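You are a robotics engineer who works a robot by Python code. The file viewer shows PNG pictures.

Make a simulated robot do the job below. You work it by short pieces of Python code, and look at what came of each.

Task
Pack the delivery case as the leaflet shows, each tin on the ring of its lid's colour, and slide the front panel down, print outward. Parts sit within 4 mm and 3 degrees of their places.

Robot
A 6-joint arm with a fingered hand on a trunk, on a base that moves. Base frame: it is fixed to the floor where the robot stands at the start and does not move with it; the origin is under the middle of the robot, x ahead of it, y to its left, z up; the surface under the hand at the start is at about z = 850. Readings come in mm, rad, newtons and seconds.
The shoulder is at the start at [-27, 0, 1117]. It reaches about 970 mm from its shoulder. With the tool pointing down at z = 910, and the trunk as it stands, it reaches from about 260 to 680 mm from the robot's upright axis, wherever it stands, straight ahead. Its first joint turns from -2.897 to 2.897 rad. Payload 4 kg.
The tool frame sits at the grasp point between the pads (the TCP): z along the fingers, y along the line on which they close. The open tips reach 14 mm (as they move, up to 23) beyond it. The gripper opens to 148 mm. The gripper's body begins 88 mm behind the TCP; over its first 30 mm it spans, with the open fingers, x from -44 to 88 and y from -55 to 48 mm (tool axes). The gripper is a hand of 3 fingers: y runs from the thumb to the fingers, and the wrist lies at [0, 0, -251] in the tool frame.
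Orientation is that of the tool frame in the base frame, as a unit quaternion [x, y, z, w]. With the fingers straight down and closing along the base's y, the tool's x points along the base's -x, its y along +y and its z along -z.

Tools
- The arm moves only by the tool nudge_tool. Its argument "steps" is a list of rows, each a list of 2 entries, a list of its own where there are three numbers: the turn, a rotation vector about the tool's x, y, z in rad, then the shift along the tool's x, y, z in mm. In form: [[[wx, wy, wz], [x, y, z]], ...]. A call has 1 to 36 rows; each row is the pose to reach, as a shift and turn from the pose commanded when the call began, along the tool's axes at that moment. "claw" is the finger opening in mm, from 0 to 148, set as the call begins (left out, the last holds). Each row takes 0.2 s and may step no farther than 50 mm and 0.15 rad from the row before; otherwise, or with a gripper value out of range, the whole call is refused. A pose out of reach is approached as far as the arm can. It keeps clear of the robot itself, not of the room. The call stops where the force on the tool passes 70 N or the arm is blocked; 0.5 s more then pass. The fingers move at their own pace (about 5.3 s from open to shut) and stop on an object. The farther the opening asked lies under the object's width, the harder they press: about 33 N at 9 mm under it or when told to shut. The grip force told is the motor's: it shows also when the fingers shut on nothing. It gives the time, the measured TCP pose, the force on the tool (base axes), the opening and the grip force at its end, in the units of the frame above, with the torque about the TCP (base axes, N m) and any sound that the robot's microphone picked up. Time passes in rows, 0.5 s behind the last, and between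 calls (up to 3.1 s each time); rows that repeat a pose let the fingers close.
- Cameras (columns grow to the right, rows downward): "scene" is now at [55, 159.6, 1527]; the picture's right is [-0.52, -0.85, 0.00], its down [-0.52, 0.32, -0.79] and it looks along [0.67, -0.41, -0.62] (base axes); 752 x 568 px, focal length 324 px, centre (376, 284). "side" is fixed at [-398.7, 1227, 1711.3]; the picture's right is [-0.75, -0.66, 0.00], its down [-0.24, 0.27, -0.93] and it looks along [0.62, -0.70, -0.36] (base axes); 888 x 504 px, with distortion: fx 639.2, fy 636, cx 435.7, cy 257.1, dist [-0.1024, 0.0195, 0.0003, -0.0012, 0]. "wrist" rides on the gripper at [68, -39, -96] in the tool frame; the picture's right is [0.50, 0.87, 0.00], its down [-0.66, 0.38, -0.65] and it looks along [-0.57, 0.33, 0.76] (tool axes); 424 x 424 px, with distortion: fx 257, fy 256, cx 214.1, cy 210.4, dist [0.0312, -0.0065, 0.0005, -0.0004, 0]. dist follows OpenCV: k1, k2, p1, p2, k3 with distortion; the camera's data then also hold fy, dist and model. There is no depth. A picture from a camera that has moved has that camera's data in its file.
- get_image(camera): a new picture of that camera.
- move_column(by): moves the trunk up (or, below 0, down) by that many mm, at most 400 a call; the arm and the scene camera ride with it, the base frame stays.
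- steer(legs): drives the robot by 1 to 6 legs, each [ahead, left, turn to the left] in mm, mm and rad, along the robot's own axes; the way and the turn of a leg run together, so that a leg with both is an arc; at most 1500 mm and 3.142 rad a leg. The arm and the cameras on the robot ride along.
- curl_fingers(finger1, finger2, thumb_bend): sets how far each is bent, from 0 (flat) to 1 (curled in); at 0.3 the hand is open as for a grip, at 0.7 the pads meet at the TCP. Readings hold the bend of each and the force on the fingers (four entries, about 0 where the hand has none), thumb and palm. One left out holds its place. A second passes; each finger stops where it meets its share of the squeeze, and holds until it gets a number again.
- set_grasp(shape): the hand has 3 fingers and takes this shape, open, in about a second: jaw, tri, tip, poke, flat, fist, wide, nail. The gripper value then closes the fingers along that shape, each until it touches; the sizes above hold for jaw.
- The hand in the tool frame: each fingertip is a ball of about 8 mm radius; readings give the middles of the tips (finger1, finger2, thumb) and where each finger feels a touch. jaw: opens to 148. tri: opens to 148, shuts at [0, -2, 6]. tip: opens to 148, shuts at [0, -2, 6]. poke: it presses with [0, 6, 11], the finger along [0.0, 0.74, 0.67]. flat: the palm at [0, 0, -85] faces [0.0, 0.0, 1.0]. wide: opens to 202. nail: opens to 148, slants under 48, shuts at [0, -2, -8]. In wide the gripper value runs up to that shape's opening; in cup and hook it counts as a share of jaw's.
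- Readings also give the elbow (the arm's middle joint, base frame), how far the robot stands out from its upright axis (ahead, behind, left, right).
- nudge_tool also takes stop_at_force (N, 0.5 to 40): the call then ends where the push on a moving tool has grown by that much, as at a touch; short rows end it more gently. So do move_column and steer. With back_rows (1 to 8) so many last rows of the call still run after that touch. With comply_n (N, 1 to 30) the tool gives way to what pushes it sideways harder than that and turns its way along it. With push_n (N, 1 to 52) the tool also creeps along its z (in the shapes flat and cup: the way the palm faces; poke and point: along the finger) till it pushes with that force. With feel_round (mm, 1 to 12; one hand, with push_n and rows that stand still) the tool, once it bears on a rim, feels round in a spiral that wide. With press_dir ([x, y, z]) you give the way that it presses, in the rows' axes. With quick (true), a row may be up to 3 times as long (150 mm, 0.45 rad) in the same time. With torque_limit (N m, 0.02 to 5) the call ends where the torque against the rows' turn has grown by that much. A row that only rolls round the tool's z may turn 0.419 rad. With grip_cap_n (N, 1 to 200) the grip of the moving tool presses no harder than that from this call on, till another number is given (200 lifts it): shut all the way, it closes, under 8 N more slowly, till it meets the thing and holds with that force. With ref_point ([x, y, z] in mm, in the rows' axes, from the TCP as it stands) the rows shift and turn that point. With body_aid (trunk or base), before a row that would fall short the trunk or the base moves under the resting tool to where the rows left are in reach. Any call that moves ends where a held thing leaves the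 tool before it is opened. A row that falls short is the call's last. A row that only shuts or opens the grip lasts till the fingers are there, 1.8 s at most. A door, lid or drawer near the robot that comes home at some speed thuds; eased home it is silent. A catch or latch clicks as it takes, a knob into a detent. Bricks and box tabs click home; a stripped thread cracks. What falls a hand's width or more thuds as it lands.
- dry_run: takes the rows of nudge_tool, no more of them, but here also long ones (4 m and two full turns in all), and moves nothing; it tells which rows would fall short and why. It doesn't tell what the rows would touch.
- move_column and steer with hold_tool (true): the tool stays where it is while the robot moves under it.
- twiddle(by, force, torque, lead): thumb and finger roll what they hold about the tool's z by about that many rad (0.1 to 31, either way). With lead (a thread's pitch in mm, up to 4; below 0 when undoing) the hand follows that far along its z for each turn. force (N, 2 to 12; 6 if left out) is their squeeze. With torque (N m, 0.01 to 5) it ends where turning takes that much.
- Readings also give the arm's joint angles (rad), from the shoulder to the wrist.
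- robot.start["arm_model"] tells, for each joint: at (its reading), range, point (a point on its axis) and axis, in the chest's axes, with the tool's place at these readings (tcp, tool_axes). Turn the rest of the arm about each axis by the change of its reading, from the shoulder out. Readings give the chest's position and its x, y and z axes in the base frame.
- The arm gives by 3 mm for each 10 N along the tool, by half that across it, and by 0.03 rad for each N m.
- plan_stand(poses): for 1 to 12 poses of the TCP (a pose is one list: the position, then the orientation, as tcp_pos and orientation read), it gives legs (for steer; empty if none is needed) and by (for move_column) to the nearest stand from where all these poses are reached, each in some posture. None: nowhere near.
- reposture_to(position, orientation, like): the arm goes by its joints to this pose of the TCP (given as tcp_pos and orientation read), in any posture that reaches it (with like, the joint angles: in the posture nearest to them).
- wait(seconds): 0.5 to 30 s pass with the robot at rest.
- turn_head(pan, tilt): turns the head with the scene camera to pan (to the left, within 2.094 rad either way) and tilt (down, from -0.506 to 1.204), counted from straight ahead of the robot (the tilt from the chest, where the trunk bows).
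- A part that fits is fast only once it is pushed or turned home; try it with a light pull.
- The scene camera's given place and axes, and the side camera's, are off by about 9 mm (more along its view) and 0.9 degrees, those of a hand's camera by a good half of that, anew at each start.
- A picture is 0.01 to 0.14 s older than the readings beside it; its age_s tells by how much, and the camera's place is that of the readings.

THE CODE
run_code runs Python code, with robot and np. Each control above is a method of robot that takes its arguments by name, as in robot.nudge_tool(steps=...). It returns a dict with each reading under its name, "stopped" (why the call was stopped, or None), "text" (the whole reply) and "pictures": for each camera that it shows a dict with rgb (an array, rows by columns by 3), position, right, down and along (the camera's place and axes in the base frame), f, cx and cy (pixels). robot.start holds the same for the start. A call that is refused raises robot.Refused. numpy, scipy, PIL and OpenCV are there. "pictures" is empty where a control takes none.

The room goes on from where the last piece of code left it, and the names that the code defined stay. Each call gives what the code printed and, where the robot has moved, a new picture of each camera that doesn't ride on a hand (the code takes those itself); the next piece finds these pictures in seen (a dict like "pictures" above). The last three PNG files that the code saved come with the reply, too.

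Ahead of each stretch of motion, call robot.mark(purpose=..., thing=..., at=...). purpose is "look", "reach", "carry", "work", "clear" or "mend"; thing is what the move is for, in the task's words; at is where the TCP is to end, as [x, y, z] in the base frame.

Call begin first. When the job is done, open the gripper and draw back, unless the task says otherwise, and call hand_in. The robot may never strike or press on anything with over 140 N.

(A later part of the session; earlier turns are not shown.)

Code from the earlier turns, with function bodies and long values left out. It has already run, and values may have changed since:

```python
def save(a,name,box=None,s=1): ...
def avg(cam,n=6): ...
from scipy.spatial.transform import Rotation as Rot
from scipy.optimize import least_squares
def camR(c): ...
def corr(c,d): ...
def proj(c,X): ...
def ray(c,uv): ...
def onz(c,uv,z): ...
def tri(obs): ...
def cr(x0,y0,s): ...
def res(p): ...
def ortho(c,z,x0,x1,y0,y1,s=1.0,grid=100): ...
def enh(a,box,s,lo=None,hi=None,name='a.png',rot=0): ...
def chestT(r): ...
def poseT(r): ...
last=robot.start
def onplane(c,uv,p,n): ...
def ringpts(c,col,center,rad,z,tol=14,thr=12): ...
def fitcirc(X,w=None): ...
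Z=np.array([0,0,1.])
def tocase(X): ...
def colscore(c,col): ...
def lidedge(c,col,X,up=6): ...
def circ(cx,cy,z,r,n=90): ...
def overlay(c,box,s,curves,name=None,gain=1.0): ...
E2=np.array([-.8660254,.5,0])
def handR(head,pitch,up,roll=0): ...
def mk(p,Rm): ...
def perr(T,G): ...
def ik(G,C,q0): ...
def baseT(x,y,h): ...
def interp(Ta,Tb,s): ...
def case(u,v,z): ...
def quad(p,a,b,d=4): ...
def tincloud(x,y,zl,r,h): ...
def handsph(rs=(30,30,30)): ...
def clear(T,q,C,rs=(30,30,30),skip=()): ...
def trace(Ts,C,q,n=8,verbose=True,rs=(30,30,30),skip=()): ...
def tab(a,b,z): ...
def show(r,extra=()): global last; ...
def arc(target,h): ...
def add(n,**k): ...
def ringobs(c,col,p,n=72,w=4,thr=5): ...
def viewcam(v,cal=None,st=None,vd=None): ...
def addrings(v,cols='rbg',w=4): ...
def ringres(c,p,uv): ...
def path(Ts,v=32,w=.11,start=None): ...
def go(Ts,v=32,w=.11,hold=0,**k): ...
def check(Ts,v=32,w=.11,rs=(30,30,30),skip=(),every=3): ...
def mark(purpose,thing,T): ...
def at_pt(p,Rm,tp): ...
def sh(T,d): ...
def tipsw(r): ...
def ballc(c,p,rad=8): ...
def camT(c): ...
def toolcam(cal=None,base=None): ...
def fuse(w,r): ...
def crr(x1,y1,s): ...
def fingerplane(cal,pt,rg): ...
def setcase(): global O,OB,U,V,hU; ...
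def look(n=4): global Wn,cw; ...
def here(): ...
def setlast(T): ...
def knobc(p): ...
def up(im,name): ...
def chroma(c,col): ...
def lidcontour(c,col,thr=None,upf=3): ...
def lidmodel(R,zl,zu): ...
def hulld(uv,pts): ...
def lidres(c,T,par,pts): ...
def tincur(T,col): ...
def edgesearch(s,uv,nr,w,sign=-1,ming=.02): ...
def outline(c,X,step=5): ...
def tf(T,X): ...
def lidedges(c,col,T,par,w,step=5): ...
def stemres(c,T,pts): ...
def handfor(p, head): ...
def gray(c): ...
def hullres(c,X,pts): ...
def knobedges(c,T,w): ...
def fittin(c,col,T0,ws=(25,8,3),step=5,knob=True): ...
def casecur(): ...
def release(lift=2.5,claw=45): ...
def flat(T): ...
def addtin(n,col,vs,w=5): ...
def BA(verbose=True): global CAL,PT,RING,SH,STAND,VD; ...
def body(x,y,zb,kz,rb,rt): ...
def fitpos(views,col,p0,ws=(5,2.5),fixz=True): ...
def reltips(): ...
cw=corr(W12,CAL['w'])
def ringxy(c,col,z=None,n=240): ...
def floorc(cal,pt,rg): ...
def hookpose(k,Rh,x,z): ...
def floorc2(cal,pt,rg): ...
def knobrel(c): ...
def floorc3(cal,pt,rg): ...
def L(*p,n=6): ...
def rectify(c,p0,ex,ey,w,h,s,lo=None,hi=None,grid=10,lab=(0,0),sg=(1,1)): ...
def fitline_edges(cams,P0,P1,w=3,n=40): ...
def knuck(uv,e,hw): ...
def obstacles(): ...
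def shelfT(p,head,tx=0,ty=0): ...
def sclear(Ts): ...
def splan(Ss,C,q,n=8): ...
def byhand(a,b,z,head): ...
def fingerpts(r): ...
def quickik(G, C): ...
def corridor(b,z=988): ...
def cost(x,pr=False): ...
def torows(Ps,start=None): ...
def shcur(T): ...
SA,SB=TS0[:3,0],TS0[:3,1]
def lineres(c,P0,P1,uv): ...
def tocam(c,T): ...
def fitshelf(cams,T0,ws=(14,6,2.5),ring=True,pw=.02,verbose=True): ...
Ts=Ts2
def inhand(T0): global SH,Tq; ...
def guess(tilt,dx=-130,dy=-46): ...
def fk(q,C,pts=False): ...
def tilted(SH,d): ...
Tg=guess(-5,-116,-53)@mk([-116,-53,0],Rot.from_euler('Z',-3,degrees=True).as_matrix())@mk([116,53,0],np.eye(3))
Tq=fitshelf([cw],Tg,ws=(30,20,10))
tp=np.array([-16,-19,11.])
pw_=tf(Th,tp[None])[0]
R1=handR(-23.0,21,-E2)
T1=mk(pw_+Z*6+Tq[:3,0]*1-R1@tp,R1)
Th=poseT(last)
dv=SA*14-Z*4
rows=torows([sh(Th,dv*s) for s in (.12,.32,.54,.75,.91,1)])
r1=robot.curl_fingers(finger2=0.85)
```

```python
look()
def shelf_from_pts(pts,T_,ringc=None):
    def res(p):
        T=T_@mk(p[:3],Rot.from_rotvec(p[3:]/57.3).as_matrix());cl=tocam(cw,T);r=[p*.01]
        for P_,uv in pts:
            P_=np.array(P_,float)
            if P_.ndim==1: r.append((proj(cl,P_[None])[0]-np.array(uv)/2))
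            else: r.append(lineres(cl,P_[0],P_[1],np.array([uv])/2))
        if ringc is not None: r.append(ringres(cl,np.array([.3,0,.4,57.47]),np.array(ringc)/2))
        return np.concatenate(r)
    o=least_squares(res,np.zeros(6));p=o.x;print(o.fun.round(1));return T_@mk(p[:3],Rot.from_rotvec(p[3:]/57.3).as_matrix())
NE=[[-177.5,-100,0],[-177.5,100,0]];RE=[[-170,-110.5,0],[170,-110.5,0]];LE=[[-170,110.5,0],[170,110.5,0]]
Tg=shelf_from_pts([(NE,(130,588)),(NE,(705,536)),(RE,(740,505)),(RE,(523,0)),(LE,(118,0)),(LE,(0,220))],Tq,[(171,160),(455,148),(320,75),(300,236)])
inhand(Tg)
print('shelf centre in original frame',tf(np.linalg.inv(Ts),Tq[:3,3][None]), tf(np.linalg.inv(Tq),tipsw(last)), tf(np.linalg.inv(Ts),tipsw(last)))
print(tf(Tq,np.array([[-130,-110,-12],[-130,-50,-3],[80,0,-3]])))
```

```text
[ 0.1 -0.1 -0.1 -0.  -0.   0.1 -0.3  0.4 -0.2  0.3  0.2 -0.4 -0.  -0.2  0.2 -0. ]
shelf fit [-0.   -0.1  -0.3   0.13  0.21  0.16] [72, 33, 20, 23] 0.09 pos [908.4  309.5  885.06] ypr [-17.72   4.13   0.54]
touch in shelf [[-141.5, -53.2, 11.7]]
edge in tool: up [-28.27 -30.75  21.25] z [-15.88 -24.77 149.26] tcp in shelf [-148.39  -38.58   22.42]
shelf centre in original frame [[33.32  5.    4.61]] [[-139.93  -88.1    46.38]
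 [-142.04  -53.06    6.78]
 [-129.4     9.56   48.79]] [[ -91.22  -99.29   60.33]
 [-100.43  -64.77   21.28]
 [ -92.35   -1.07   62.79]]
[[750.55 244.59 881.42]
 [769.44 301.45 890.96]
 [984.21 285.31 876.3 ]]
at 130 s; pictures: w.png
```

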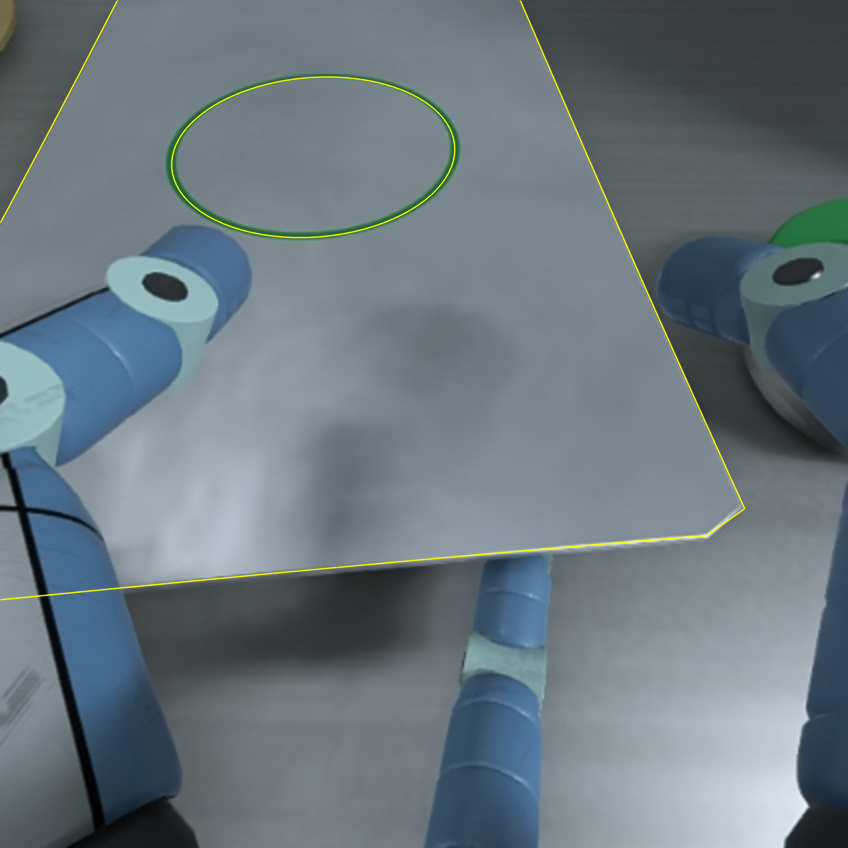

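```python
setlast(here()); Th=here()
T1=sh(Th,-SA*11);T2=sh(Th,-SA*22-Z*9)
mark('mend','shelf',T2)
r=go([T1,T2],v=6)
look(); inhand(Tq)
def where():
    print('shelf centre in original frame',tf(np.linalg.inv(Ts),Tq[:3,3][None]), 'tip2 in shelf',tf(np.linalg.inv(Tq),tipsw(last))[1],'in rack', tf(np.linalg.inv(Ts),tipsw(last))[1])
where()
```

```text
stopped None; t 131.8; tcp_pos [737.1, 325.2, 910.4]; wrist_force [1.4, -0.3, 1.9]; wrist_torque [-0.06, 0.06, -0.04]; finger_gap 84.4; finger_force 1.0; bend [0.44, 0.48, 0.44]; finger forces [0.0, 2.1, 0.0, 0.0, 0.0, 0.0]; fingertips [[48.9, 28.8, 6.1], [-30.3, 45.0, 4.3], [0.3, -56.9, 6.0]]; q [  -8.   39.  134. -154.   70.  -61.]
  > touch: [-, [-50.3, 50.8, -10.8], -]
  > joints allow a turn about the tool's z of: [4.014, -1.92]
rows 7 err mm [-0.04 -1.11  1.65] deg [-0.07 -0.03 -0.09]
shelf fit [-0.79  0.99 -4.85 -0.43 -4.21 -0.96] [72, 29, 18, 28] 0.11 pos [907.63 310.83 880.28] ypr [-18.71  -0.07   0.08]
touch in shelf [[-201.7, -56.8, -30.3]]
edge in tool: up [-30.9  -33.52  30.81] z [  4.07  -3.13 166.1 ] tcp in shelf [-165.73  -40.56   30.26]
shelf centre in original frame [[32.07  5.89 -0.17]] tip2 in shelf [-181.21  -63.84  -16.67] in rack [-141.54  -76.4   -16.92]
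at 132 s; pictures: scene, side, w.png
```

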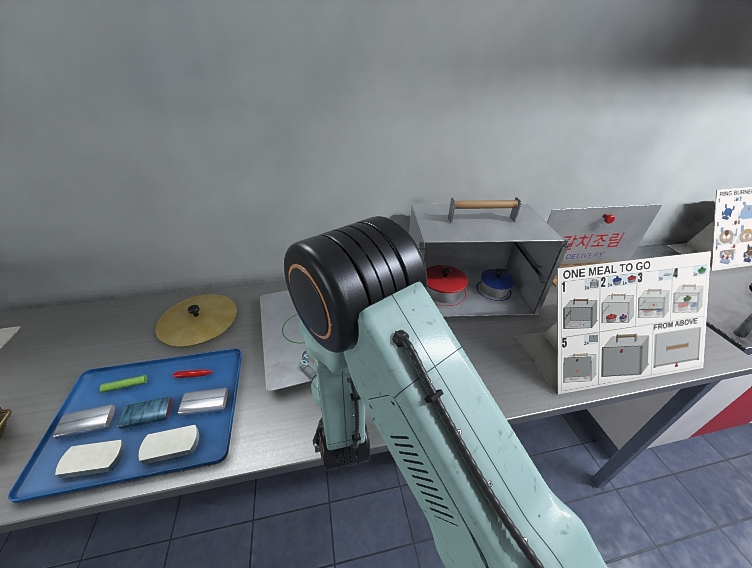

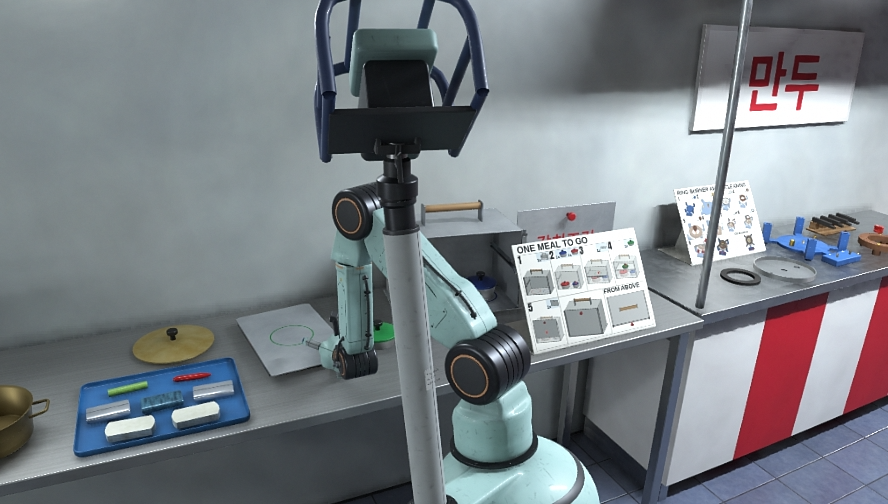

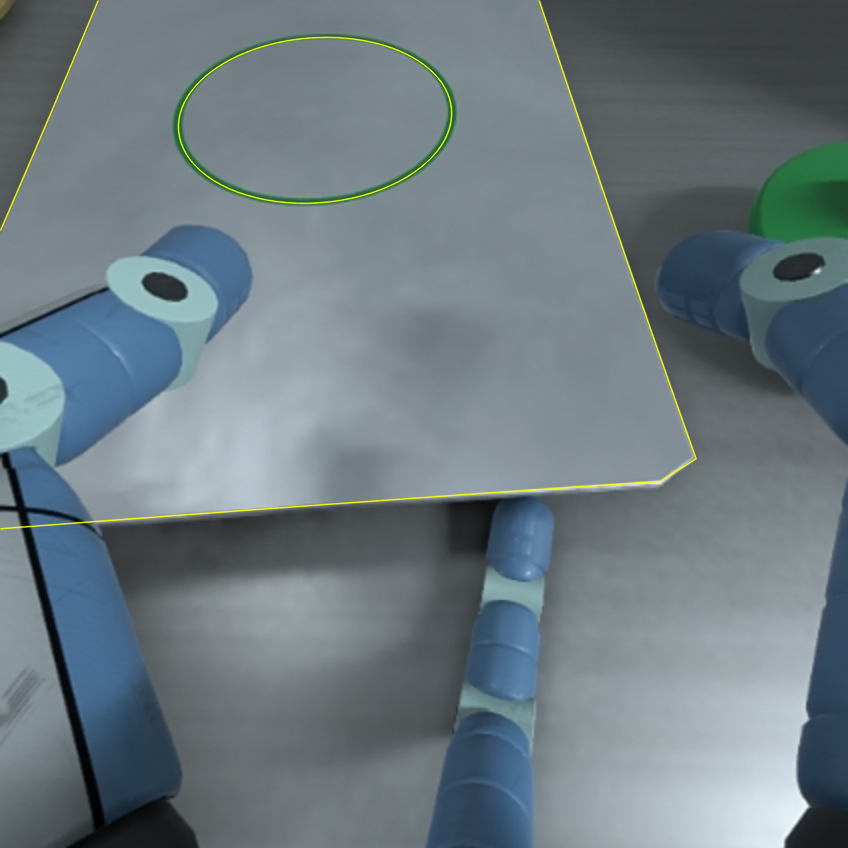

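```python
setlast(here()); Th=here()
T1=sh(Th,-SA*11+Z*7);T2=mk(Th[:3,3]-SA*17+Z*33,handR(-23,16,-E2))
mark('mend','shelf',T2)
r=go([T1,T2],v=12,w=.05)
r=robot.set_grasp(shape='tri'); show(r)
look(); inhand(Tq); where()
```

```text
stopped None; t 133.5; tcp_pos [720.9, 334.3, 942.3]; wrist_force [-0.1, 0.3, 0.2]; wrist_torque [0.02, 0.01, 0.02]; finger_gap 84.4; finger_force 0.1; bend [0.43, 0.44, 0.44]; finger forces [0.1, 0.0, 0.0, 0.0, 0.1, 0.0]; fingertips [[48.9, 28.8, 6.1], [-38.3, 48.2, -0.3], [0.3, -56.9, 6.0]]; q [  -9.   36.  138. -153.   76.  -60.]
  > joints allow a turn about the tool's z of: [4.014, -1.92]
rows 6 err mm [-1.25  1.66 -0.98] deg [-0.01  0.21  0.19]
stopped None; t 134.4; tcp_pos [720.9, 334.2, 942.2]; wrist_force [0.1, 0.0, -0.1]; wrist_torque [0.01, 0.0, -0.01]; finger_gap 142.2; finger_force 0.0; bend [0.3, 0.3, 0.32]; finger forces [0.0, 0.0, 0.1, 0.0, 0.0, 0.0]; fingertips [[71.2, 40.6, 6.1], [-70.2, 40.8, 5.6], [-0.1, -80.8, 6.0]]; q [  -9.   36.  138. -153.   76.  -60.]
shelf fit [-0.38  1.48 -0.29 -0.01  0.09  0.06] [72, 40, 40, 21, 34] 0.08 pos [907.75 312.35 879.99] ypr [-18.65   0.02   0.07]
touch in shelf [[-214.6, -56.1, -1.2]]
edge in tool: up [-56.79 -58.45  -8.22] z [ 27.53  20.4  194.19] tcp in shelf [-183.7   -39.23   61.98]
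shelf centre in original frame [[31.53  7.32 -0.46]] tip2 in shelf [-201.26  -38.18  -17.34] in rack [-164.64  -51.73  -17.57]
at 134 s; pictures: scene, side, w.png
```

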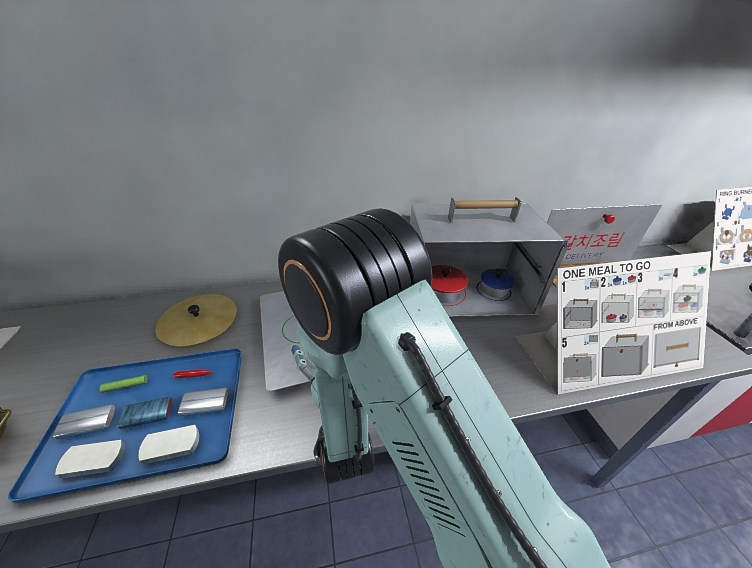

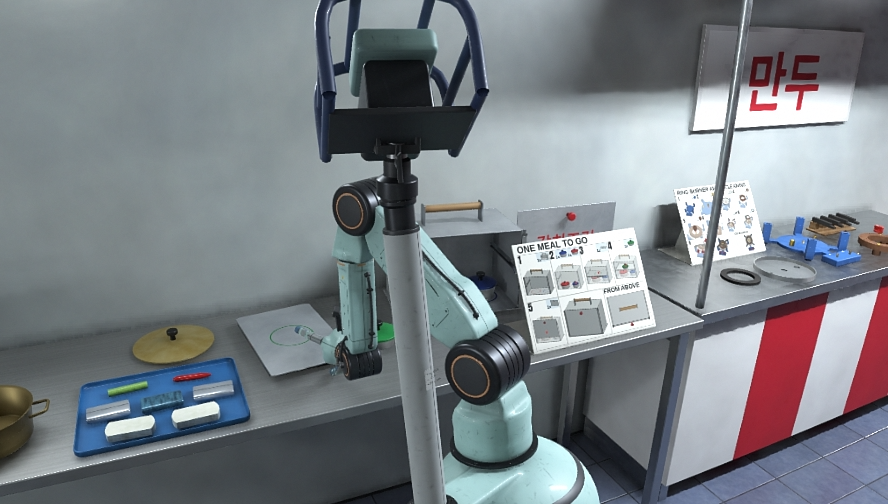

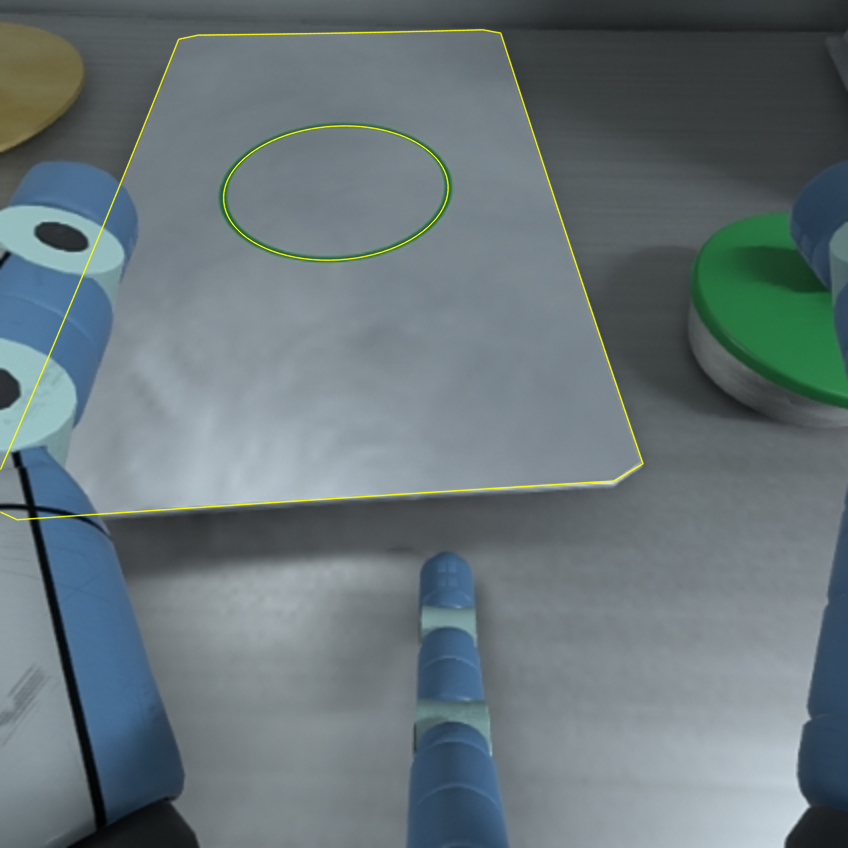

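```python
setlast(here()); Th=here()
R9=handR(-23.5,9,-E2)
p=Th[:3,3]-SB*6-SA*2;p[2]=926.5
T1=mk(p,R9)
mark('mend','shelf',T1)
r=go([T1],v=2.2,w=.02,claw=94)
look(); inhand(Tq); where()
```

```text
stopped None; t 136.7; tcp_pos [718.2, 329.8, 927.0]; wrist_force [0.5, -0.7, 0.2]; wrist_torque [-0.01, 0.0, -0.02]; finger_gap 94.6; finger_force 0.0; bend [0.45, 0.45, 0.45]; finger forces [0.1, 0.0, 0.1, 0.0, 0.0, 0.0]; fingertips [[48.1, 27.6, 6.2], [-47.7, 26.9, 5.3], [0.9, -54.9, 5.9]]; q [  -9.   45.  137. -153.   89.  -57.]
  > joints allow a turn about the tool's z of: [3.84, -1.92]
rows 10 err mm [1.38 0.56 0.5 ] deg [0.08 0.33 0.12]
shelf fit [ 1.57 -1.5  -0.68  0.15  0.06 -0.13] [66, 40, 40, 30, 32] 0.11 pos [908.75 310.44 879.31] ypr [-18.78   0.08   0.22]
touch in shelf [[-209.7, -61.3, -18.7]]
edge in tool: up [-44.97 -45.85 -16.96] z [ 20.95  13.02 191.86] tcp in shelf [-186.54  -43.98   47.52]
shelf centre in original frame [[33.25  5.99 -1.14]] tip2 in shelf [-190.23  -42.26   -7.29] in rack [-151.67  -55.51   -8.13]
at 137 s; pictures: scene, side, w.png
```

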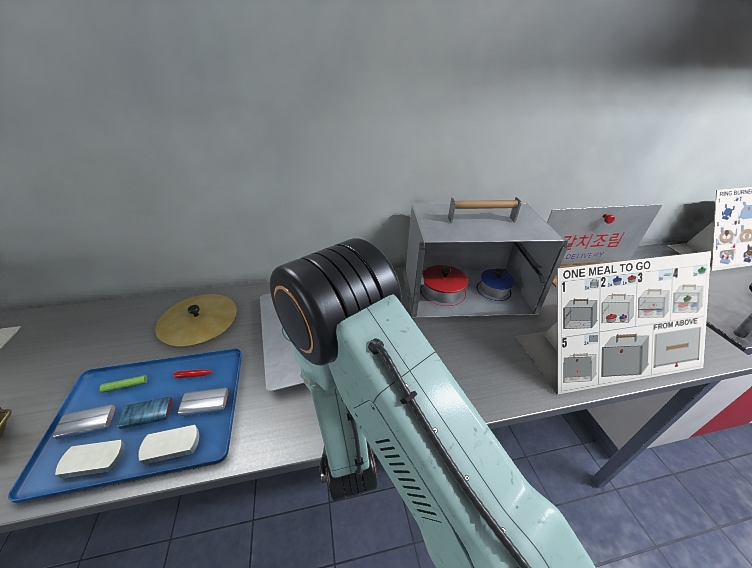

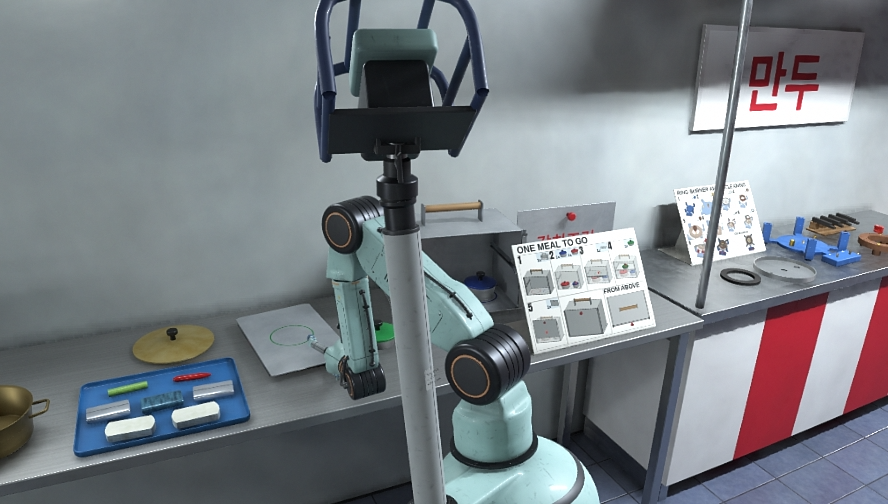

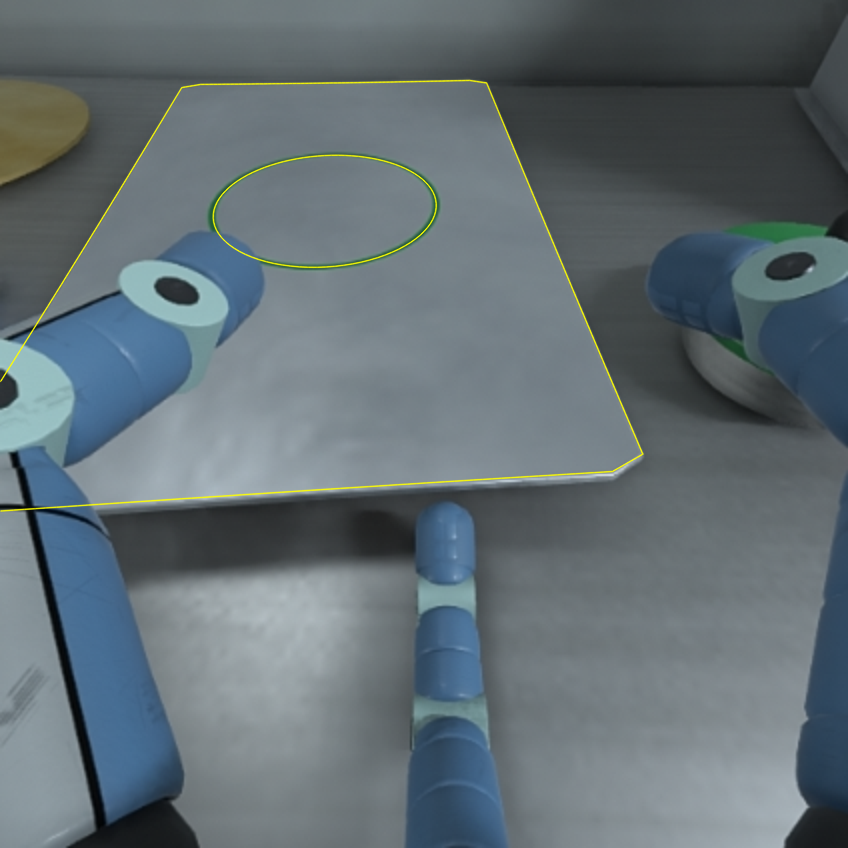

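```python
setlast(here()); Th=here()
p=Th[:3,3].copy();p[2]=923.2
T1=mk(p+SA*4,R9);T2=mk(p+SA*31,R9)
mark('mend','shelf',T2)
r=go([T1,T2],v=7)
look(2); inhand(Tq); where()
if tf(np.linalg.inv(Tq),tipsw(last))[1][0]>-165:
    r=robot.nudge_tool(steps=[[[0,0,0],[0,0,0]]]*10,claw=0,grip_cap_n=16); show(r)
    look(); overlay(cw,(0,0,424,424),2,[],'w.png',1.0)
```

```text
stopped None; t 138.6; tcp_pos [745.5, 315.1, 923.0]; wrist_force [0.1, 0.1, -0.9]; wrist_torque [0.04, -0.01, 0.02]; finger_gap 94.8; finger_force 0.1; bend [0.45, 0.45, 0.45]; finger forces [0.0, 0.0, 0.0, 0.1, 0.1, 0.0]; fingertips [[48.1, 27.6, 6.2], [-47.7, 26.9, 5.3], [0.9, -54.9, 5.9]]; q [  -7.   45.  131. -154.   86.  -59.]
  > joints allow a turn about the tool's z of: [4.014, -1.92]
rows 7 err mm [-0.66 -0.62 -0.2 ] deg [-0.14 -0.16 -0.43]
shelf fit [-1.1   0.19  0.64 -0.04 -0.05 -0.01] [58, 40, 40, 27, 23] 0.07 pos [907.77 310.97 879.95] ypr [-18.79   0.02   0.18]
touch in shelf [[-177.9, -65.2, -22.7]]
edge in tool: up [-46.15 -47.06 -19.46] z [-10.78 -19.66 159.75] tcp in shelf [-155.07  -48.06   43.71]
shelf centre in original frame [[32.14  6.07 -0.5 ]] tip2 in shelf [-158.03  -47.63  -11.78] in rack [-120.21  -57.46  -12.19]
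stopped None; t 145.6; tcp_pos [745.4, 315.4, 922.9]; wrist_force [0.8, 0.2, -1.3]; wrist_torque [0.04, 0.0, 0.0]; finger_gap 20.9; finger_force 3.3; bend [0.7, 0.47, 0.72]; finger forces [0.0, 0.9, 0.1, 0.0, 0.1, 0.0]; fingertips [[4.8, 6.4, 6.1], [-43.0, 24.4, 5.8], [-0.3, -5.5, 4.5]]; q [  -7.   45.  132. -154.   86.  -59.]
  > mean force: [-0.17, 0.07, -0.63]
  > touch: [-, [-36.9, 22.1, 4.5], -]
  > joints allow a turn about the tool's z of: [4.014, -1.92]
at 146 s; pictures: scene, side, w.png
```

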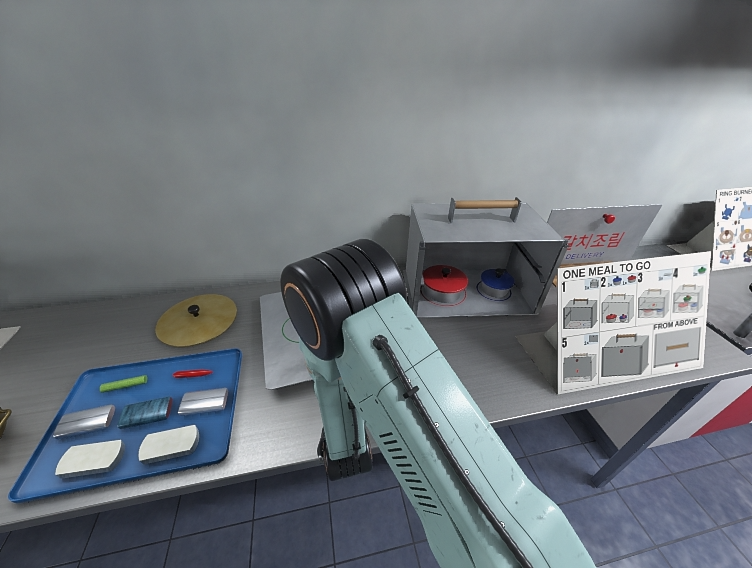

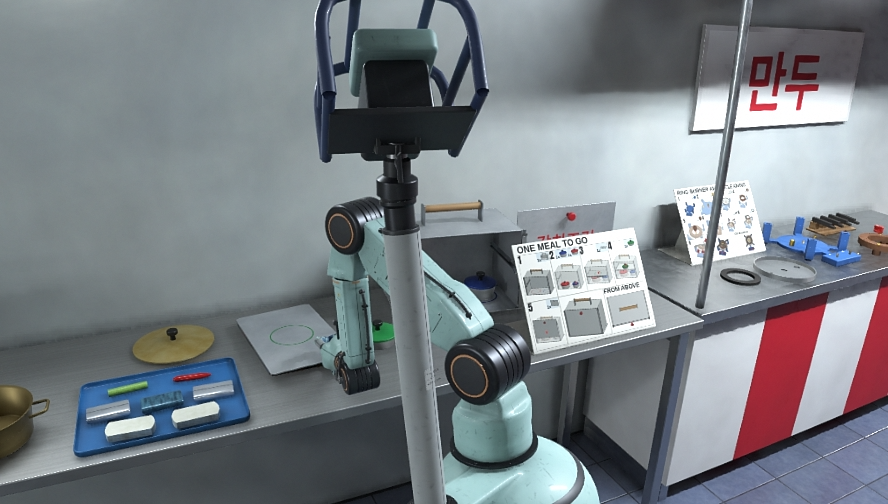

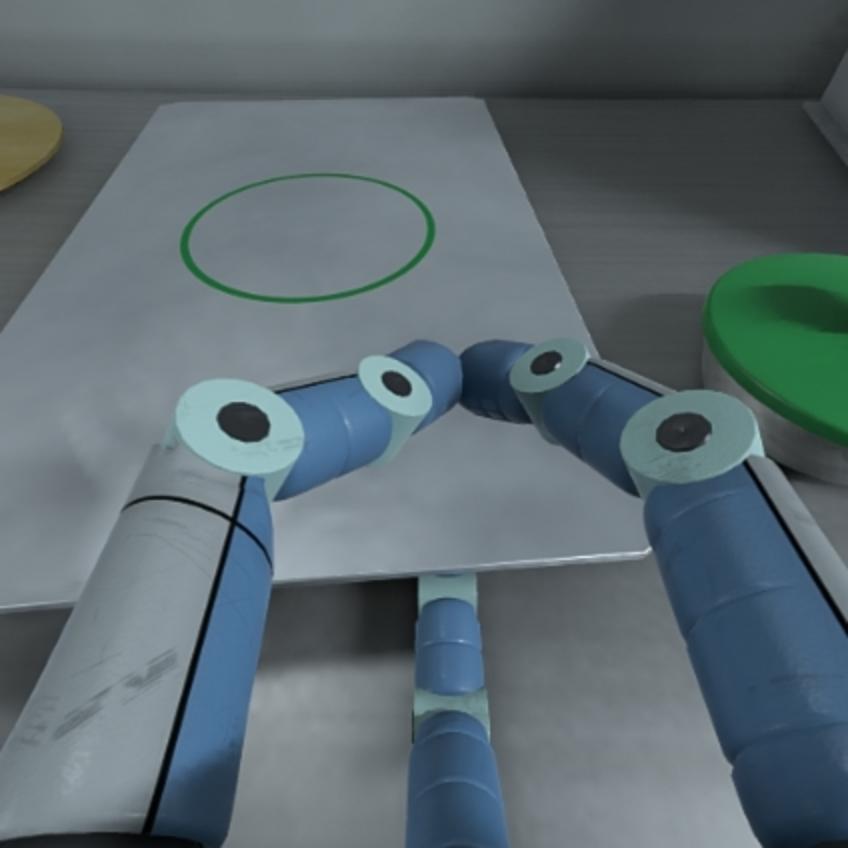

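```python
setlast(here()); Th=here()
r=robot.curl_fingers(finger2=0.705); show(r)
r=robot.wait(seconds=0.8); show(r)
look(2); overlay(cw,(0,0,424,424),2,[],'w.png',1.0);
```

```text
stopped None; t 149.1; tcp_pos [745.4, 315.3, 922.9]; wrist_force [-0.5, -0.3, -1.9]; wrist_torque [-0.03, 0.01, -0.01]; finger_gap 0.0; finger_force 0.1; bend [0.7, 0.51, 0.7]; finger forces [0.1, 1.1, 0.0, 0.0, 0.0, 0.0]; fingertips [[5.1, 6.5, 6.8], [-36.8, 21.1, 6.9], [-0.3, -4.1, 5.6]]; q [  -7.   45.  132. -154.   86.  -59.]
  > mean force: [-0.35, -0.13, -1.11]
  > touch: [-, [-31.0, 17.3, 5.6], -]
stopped None; t 149.9; tcp_pos [745.4, 315.4, 922.9]; wrist_force [-0.5, -0.2, -0.7]; wrist_torque [0.01, 0.02, -0.02]; finger_gap 0.0; finger_force 0.3; bend [0.69, 0.51, 0.7]; finger forces [0.0, 1.0, 0.0, 0.1, 0.0, 0.0]; fingertips [[5.3, 6.3, 7.8], [-35.9, 21.0, 7.3], [0.3, -4.0, 7.6]]; q [  -7.   45.  132. -154.   86.  -59.]
  > mean force: [0.07, -0.25, -1.09]
  > touch: [-, [-30.0, 17.8, 6.1], -]
at 150 s; pictures: scene, side, w.png
```

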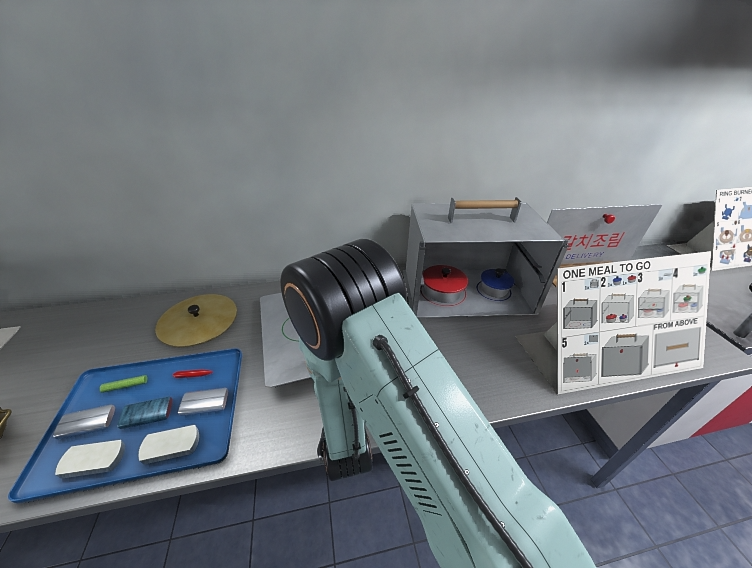

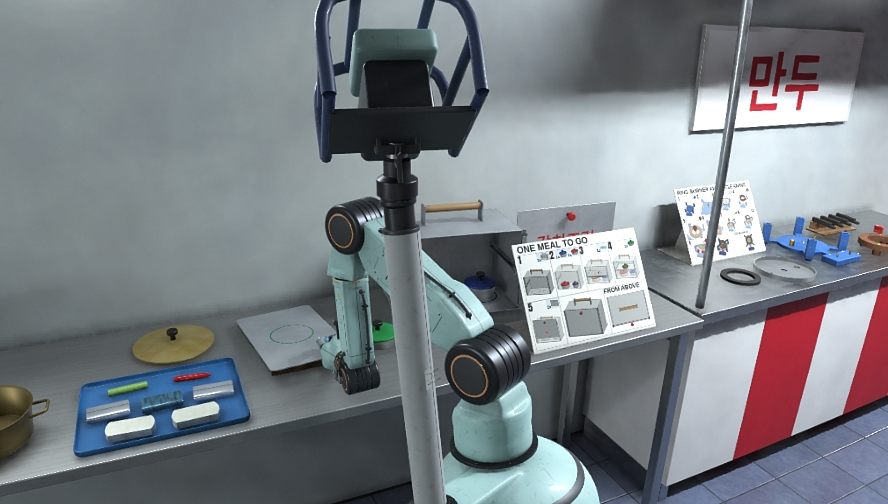

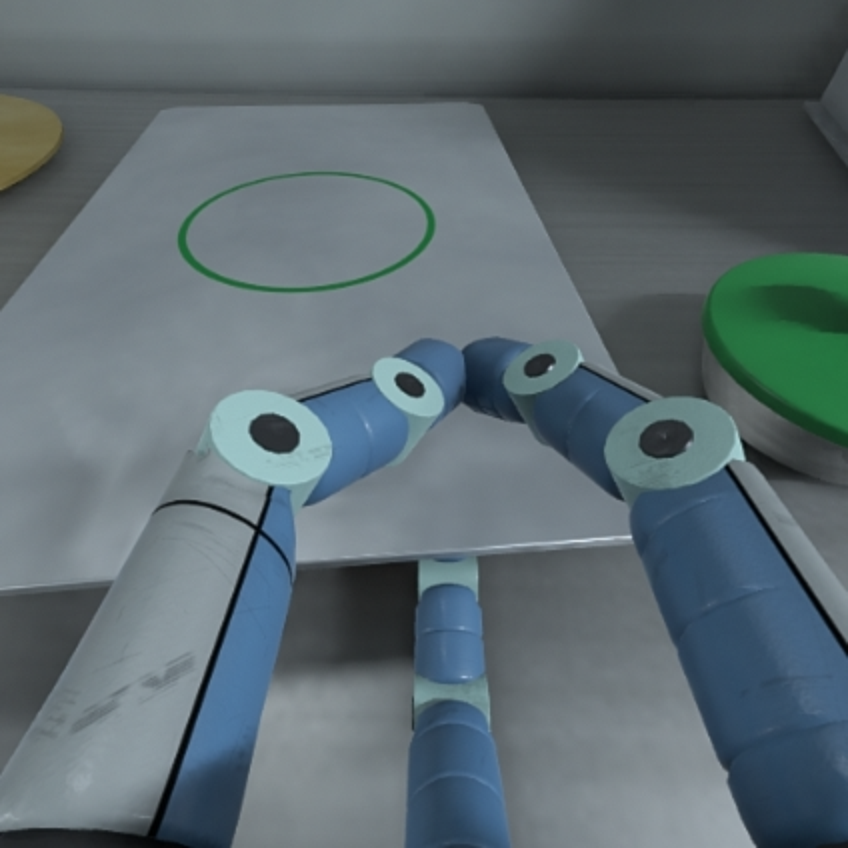

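```python
r=robot.curl_fingers(finger2=0.72); show(r)
look(1); overlay(cw,(0,0,424,424),2,[],'w.png',1.0);
```

```text
stopped None; t 150.8; tcp_pos [745.4, 315.4, 922.9]; wrist_force [-1.1, 0.6, -1.7]; wrist_torque [0.03, 0.0, -0.03]; finger_gap 0.0; finger_force 0.8; bend [0.69, 0.53, 0.7]; finger forces [0.1, 1.0, 0.0, 0.0, 0.1, 0.0]; fingertips [[4.8, 6.1, 7.4], [-33.4, 19.0, 8.0], [0.3, -4.1, 5.9]]; q [  -7.   45.  132. -154.   86.  -59.]
  > mean force: [-0.36, 0.08, -1.05]
  > touch: [-, [-27.4, 15.7, 8.0], -]
at 151 s; pictures: scene, side, w.png
```

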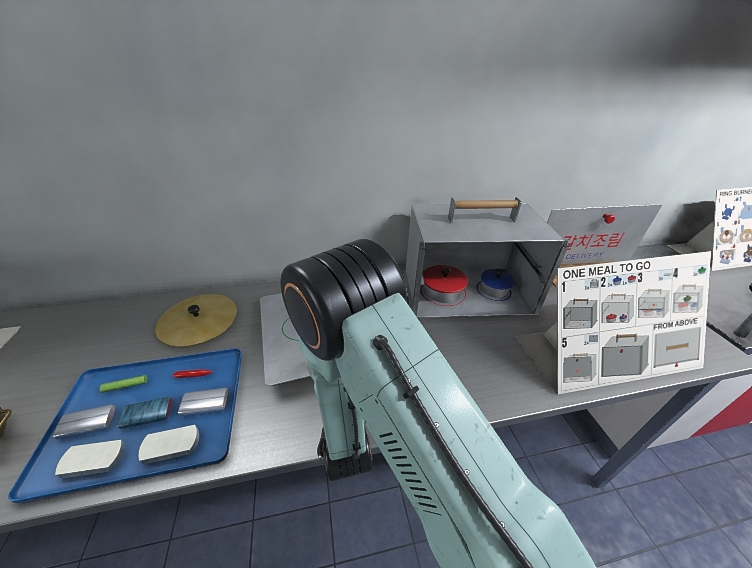

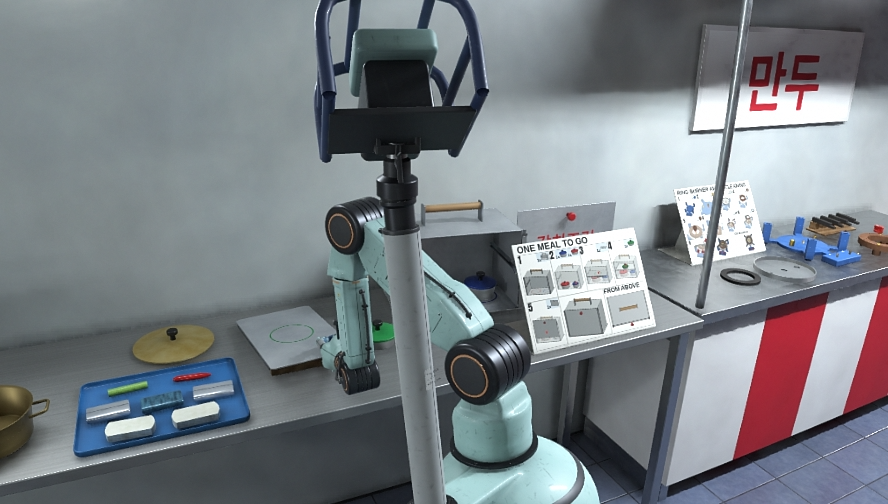

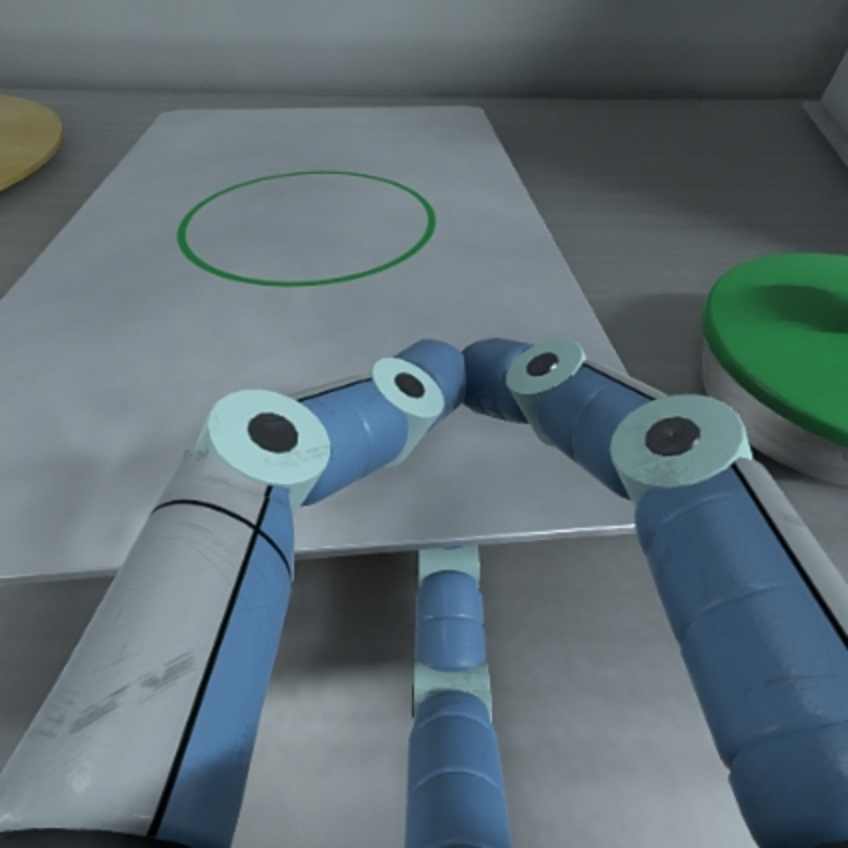

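```python
setlast(here()); Th=here()
T1=sh(Th,-Z*6)
r=robot.nudge_tool(steps=torows([sh(Th,-Z*6*s) for s in np.linspace(0,1,8)[1:]]),grip_cap_n=200); show(r)
look(1); overlay(cw,(0,0,424,424),2,[],'w.png',1.0);
```

```text
stopped None; t 152.3; tcp_pos [745.9, 315.3, 917.2]; wrist_force [-0.2, 0.4, -0.2]; wrist_torque [0.02, 0.03, 0.01]; finger_gap 0.0; finger_force 1.3; bend [0.69, 0.54, 0.7]; finger forces [0.1, 2.0, 0.0, 0.0, 0.1, 0.1]; fingertips [[4.8, 6.1, 7.4], [-31.3, 18.0, 7.9], [0.3, -4.1, 5.9]]; q [  -7.   46.  131. -154.   87.  -59.]
  > touch: [-, [-30.2, 17.4, 10.7], -]
  > joints allow a turn about the tool's z of: [4.014, -1.92]
at 152 s; pictures: scene, side, w.png
```

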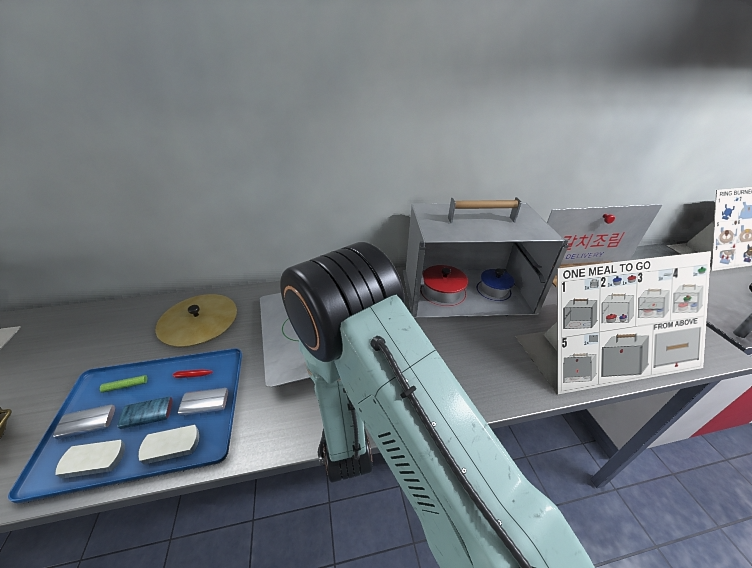

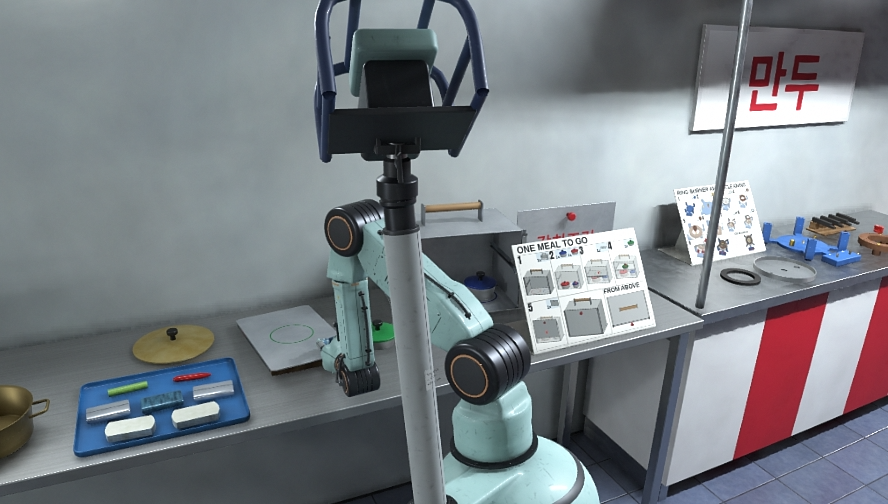

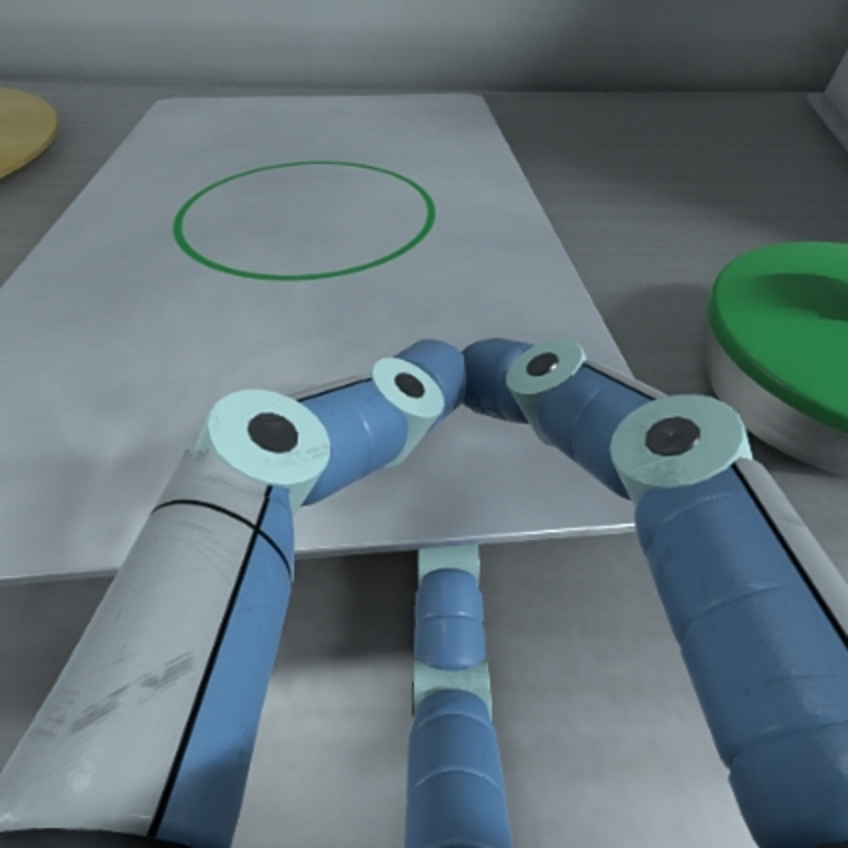

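```python
r=robot.curl_fingers(finger1=0.61,thumb_bend=0.61); show(r)
r=robot.curl_fingers(finger2=0.77); show(r)
look(1); overlay(cw,(0,0,424,424),2,[],'w.png',1.0);
```

```text
stopped None; t 153.2; tcp_pos [745.9, 315.3, 917.1]; wrist_force [-0.4, 0.3, -0.5]; wrist_torque [-0.03, 0.03, -0.03]; finger_gap 27.4; finger_force 0.8; bend [0.61, 0.54, 0.61]; finger forces [0.1, 2.0, 0.0, 0.0, 0.0, 0.0]; fingertips [[20.0, 12.2, 6.0], [-31.3, 18.0, 7.9], [-0.2, -25.0, 5.9]]; q [  -7.   46.  131. -154.   87.  -59.]
  > mean force: [-0.18, 0.08, -0.08]
  > touch: [-, [-29.8, 17.1, 10.4], -]
stopped None; t 154.5; tcp_pos [746.3, 315.2, 916.9]; wrist_force [0.4, 0.5, -1.7]; wrist_torque [0.02, 0.01, 0.01]; finger_gap 27.9; finger_force 0.5; bend [0.61, 0.69, 0.61]; finger forces [0.0, 1.0, 0.0, 0.1, 0.0, 0.1]; fingertips [[20.0, 12.2, 6.0], [-8.5, 5.3, 6.1], [-0.2, -25.0, 5.9]]; q [  -7.   47.  131. -154.   87.  -59.]
  > mean force: [0.18, -0.2, -0.84]
  > touch: [-, [-3.0, 1.9, 6.6], -]
at 155 s; pictures: scene, side, w.png
```

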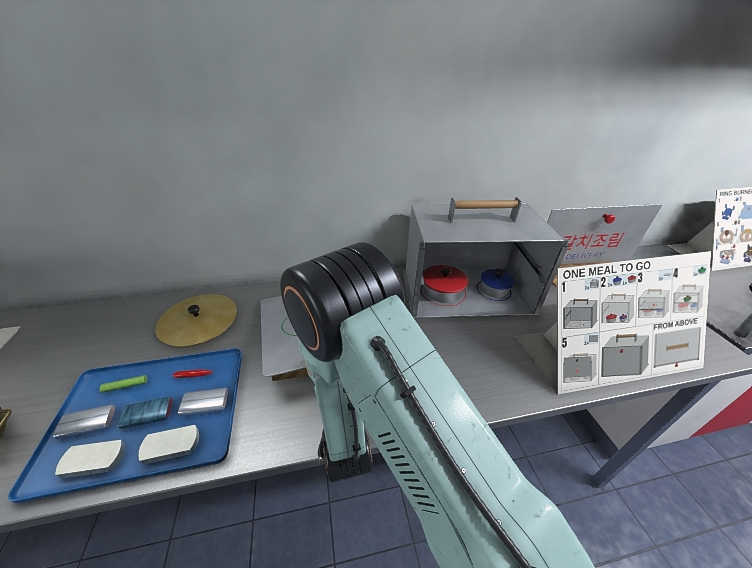

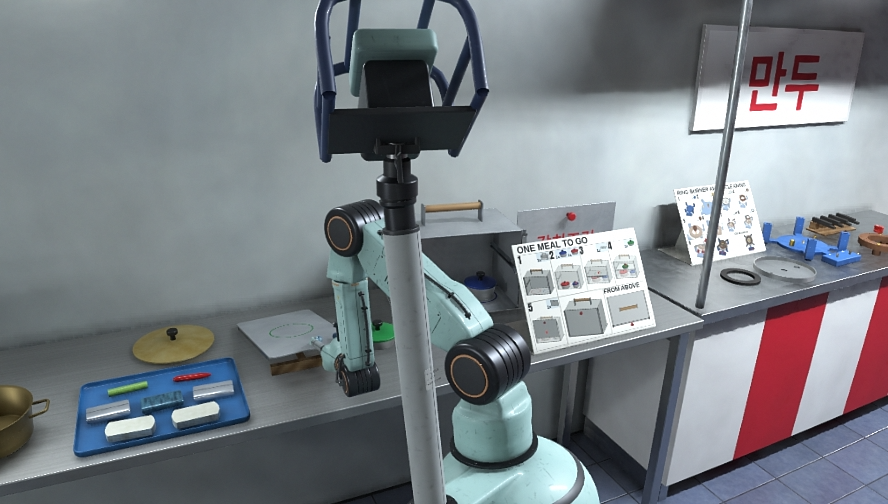

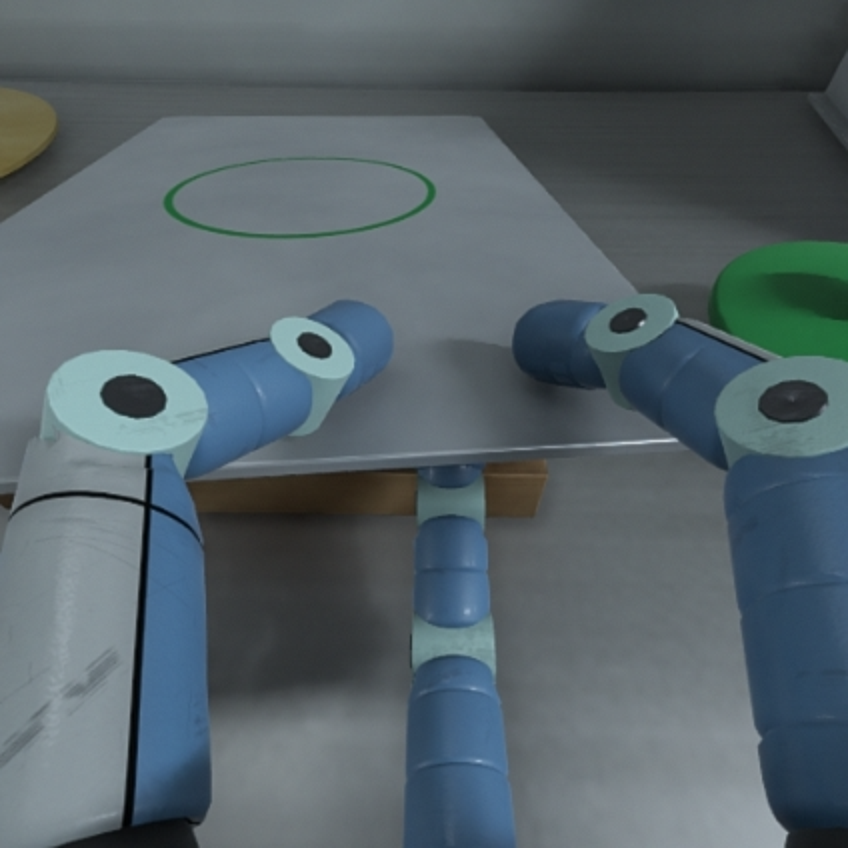

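```python
look(2); setlast(here()); Th=here()
p=Th[:3,3]-SA*42+SB*15;p[2]=923.5
T1=mk(p,R9)
mark('mend','shelf',T1)
r=robot.nudge_tool(steps=torows([Th]+path([T1],9,.05))); show(r)
look(); Tq=fitshelf([cw],guess(1,-157,-48),ws=(30,20,10)); inhand(Tq); where()
```

```text
stopped None; t 156.9; tcp_pos [712.9, 344.8, 925.0]; wrist_force [-0.1, 0.5, -2.0]; wrist_torque [-0.01, 0.03, -0.01]; finger_gap 27.9; finger_force 4.2; bend [0.61, 0.71, 0.61]; finger forces [2.1, 5.0, 0.0, 0.0, 1.7, 0.1]; fingertips [[20.8, 12.9, 5.0], [-3.6, 2.2, 6.3], [0.2, -24.5, 6.0]]; q [ -12.   46.  136. -149.   91.  -56.]
  > touch: [[14.5, 15.5, 5.4], [0.9, -1.1, 5.4], [-6.3, -20.7, 5.2]]
  > joints allow a turn about the tool's z of: [3.84, -1.92]
shelf fit [-1.78 -1.99 -6.73  0.28  2.15  0.16] [72, 36, 40, 28, 15] 0.24 pos [876.99 323.48 896.61] ypr [-23.37  12.02   0.56]
shelf fit [-0.98 -0.11  0.14  0.09 -0.05 -0.56] [72, 34, 40, 28, 14] 0.09 pos [876.1  323.75 896.95] ypr [-23.95  11.97   0.52]
touch in shelf [[-154.7, -67.6, -0.2], [-154.7, -46.4, -3.8], [-155.2, -25.8, -0.4]]
edge in tool: up [ 6.05  6.66 -3.27] z [-17.56 -16.82 160.02] tcp in shelf [-160.01  -46.96   -5.43]
shelf centre in original frame [[-1.97  4.49 16.53]] tip2 in shelf [-153.56  -47.15   -8.73] in rack [-153.48  -44.44   39.6 ]
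at 157 s; pictures: scene, side, w.png
```

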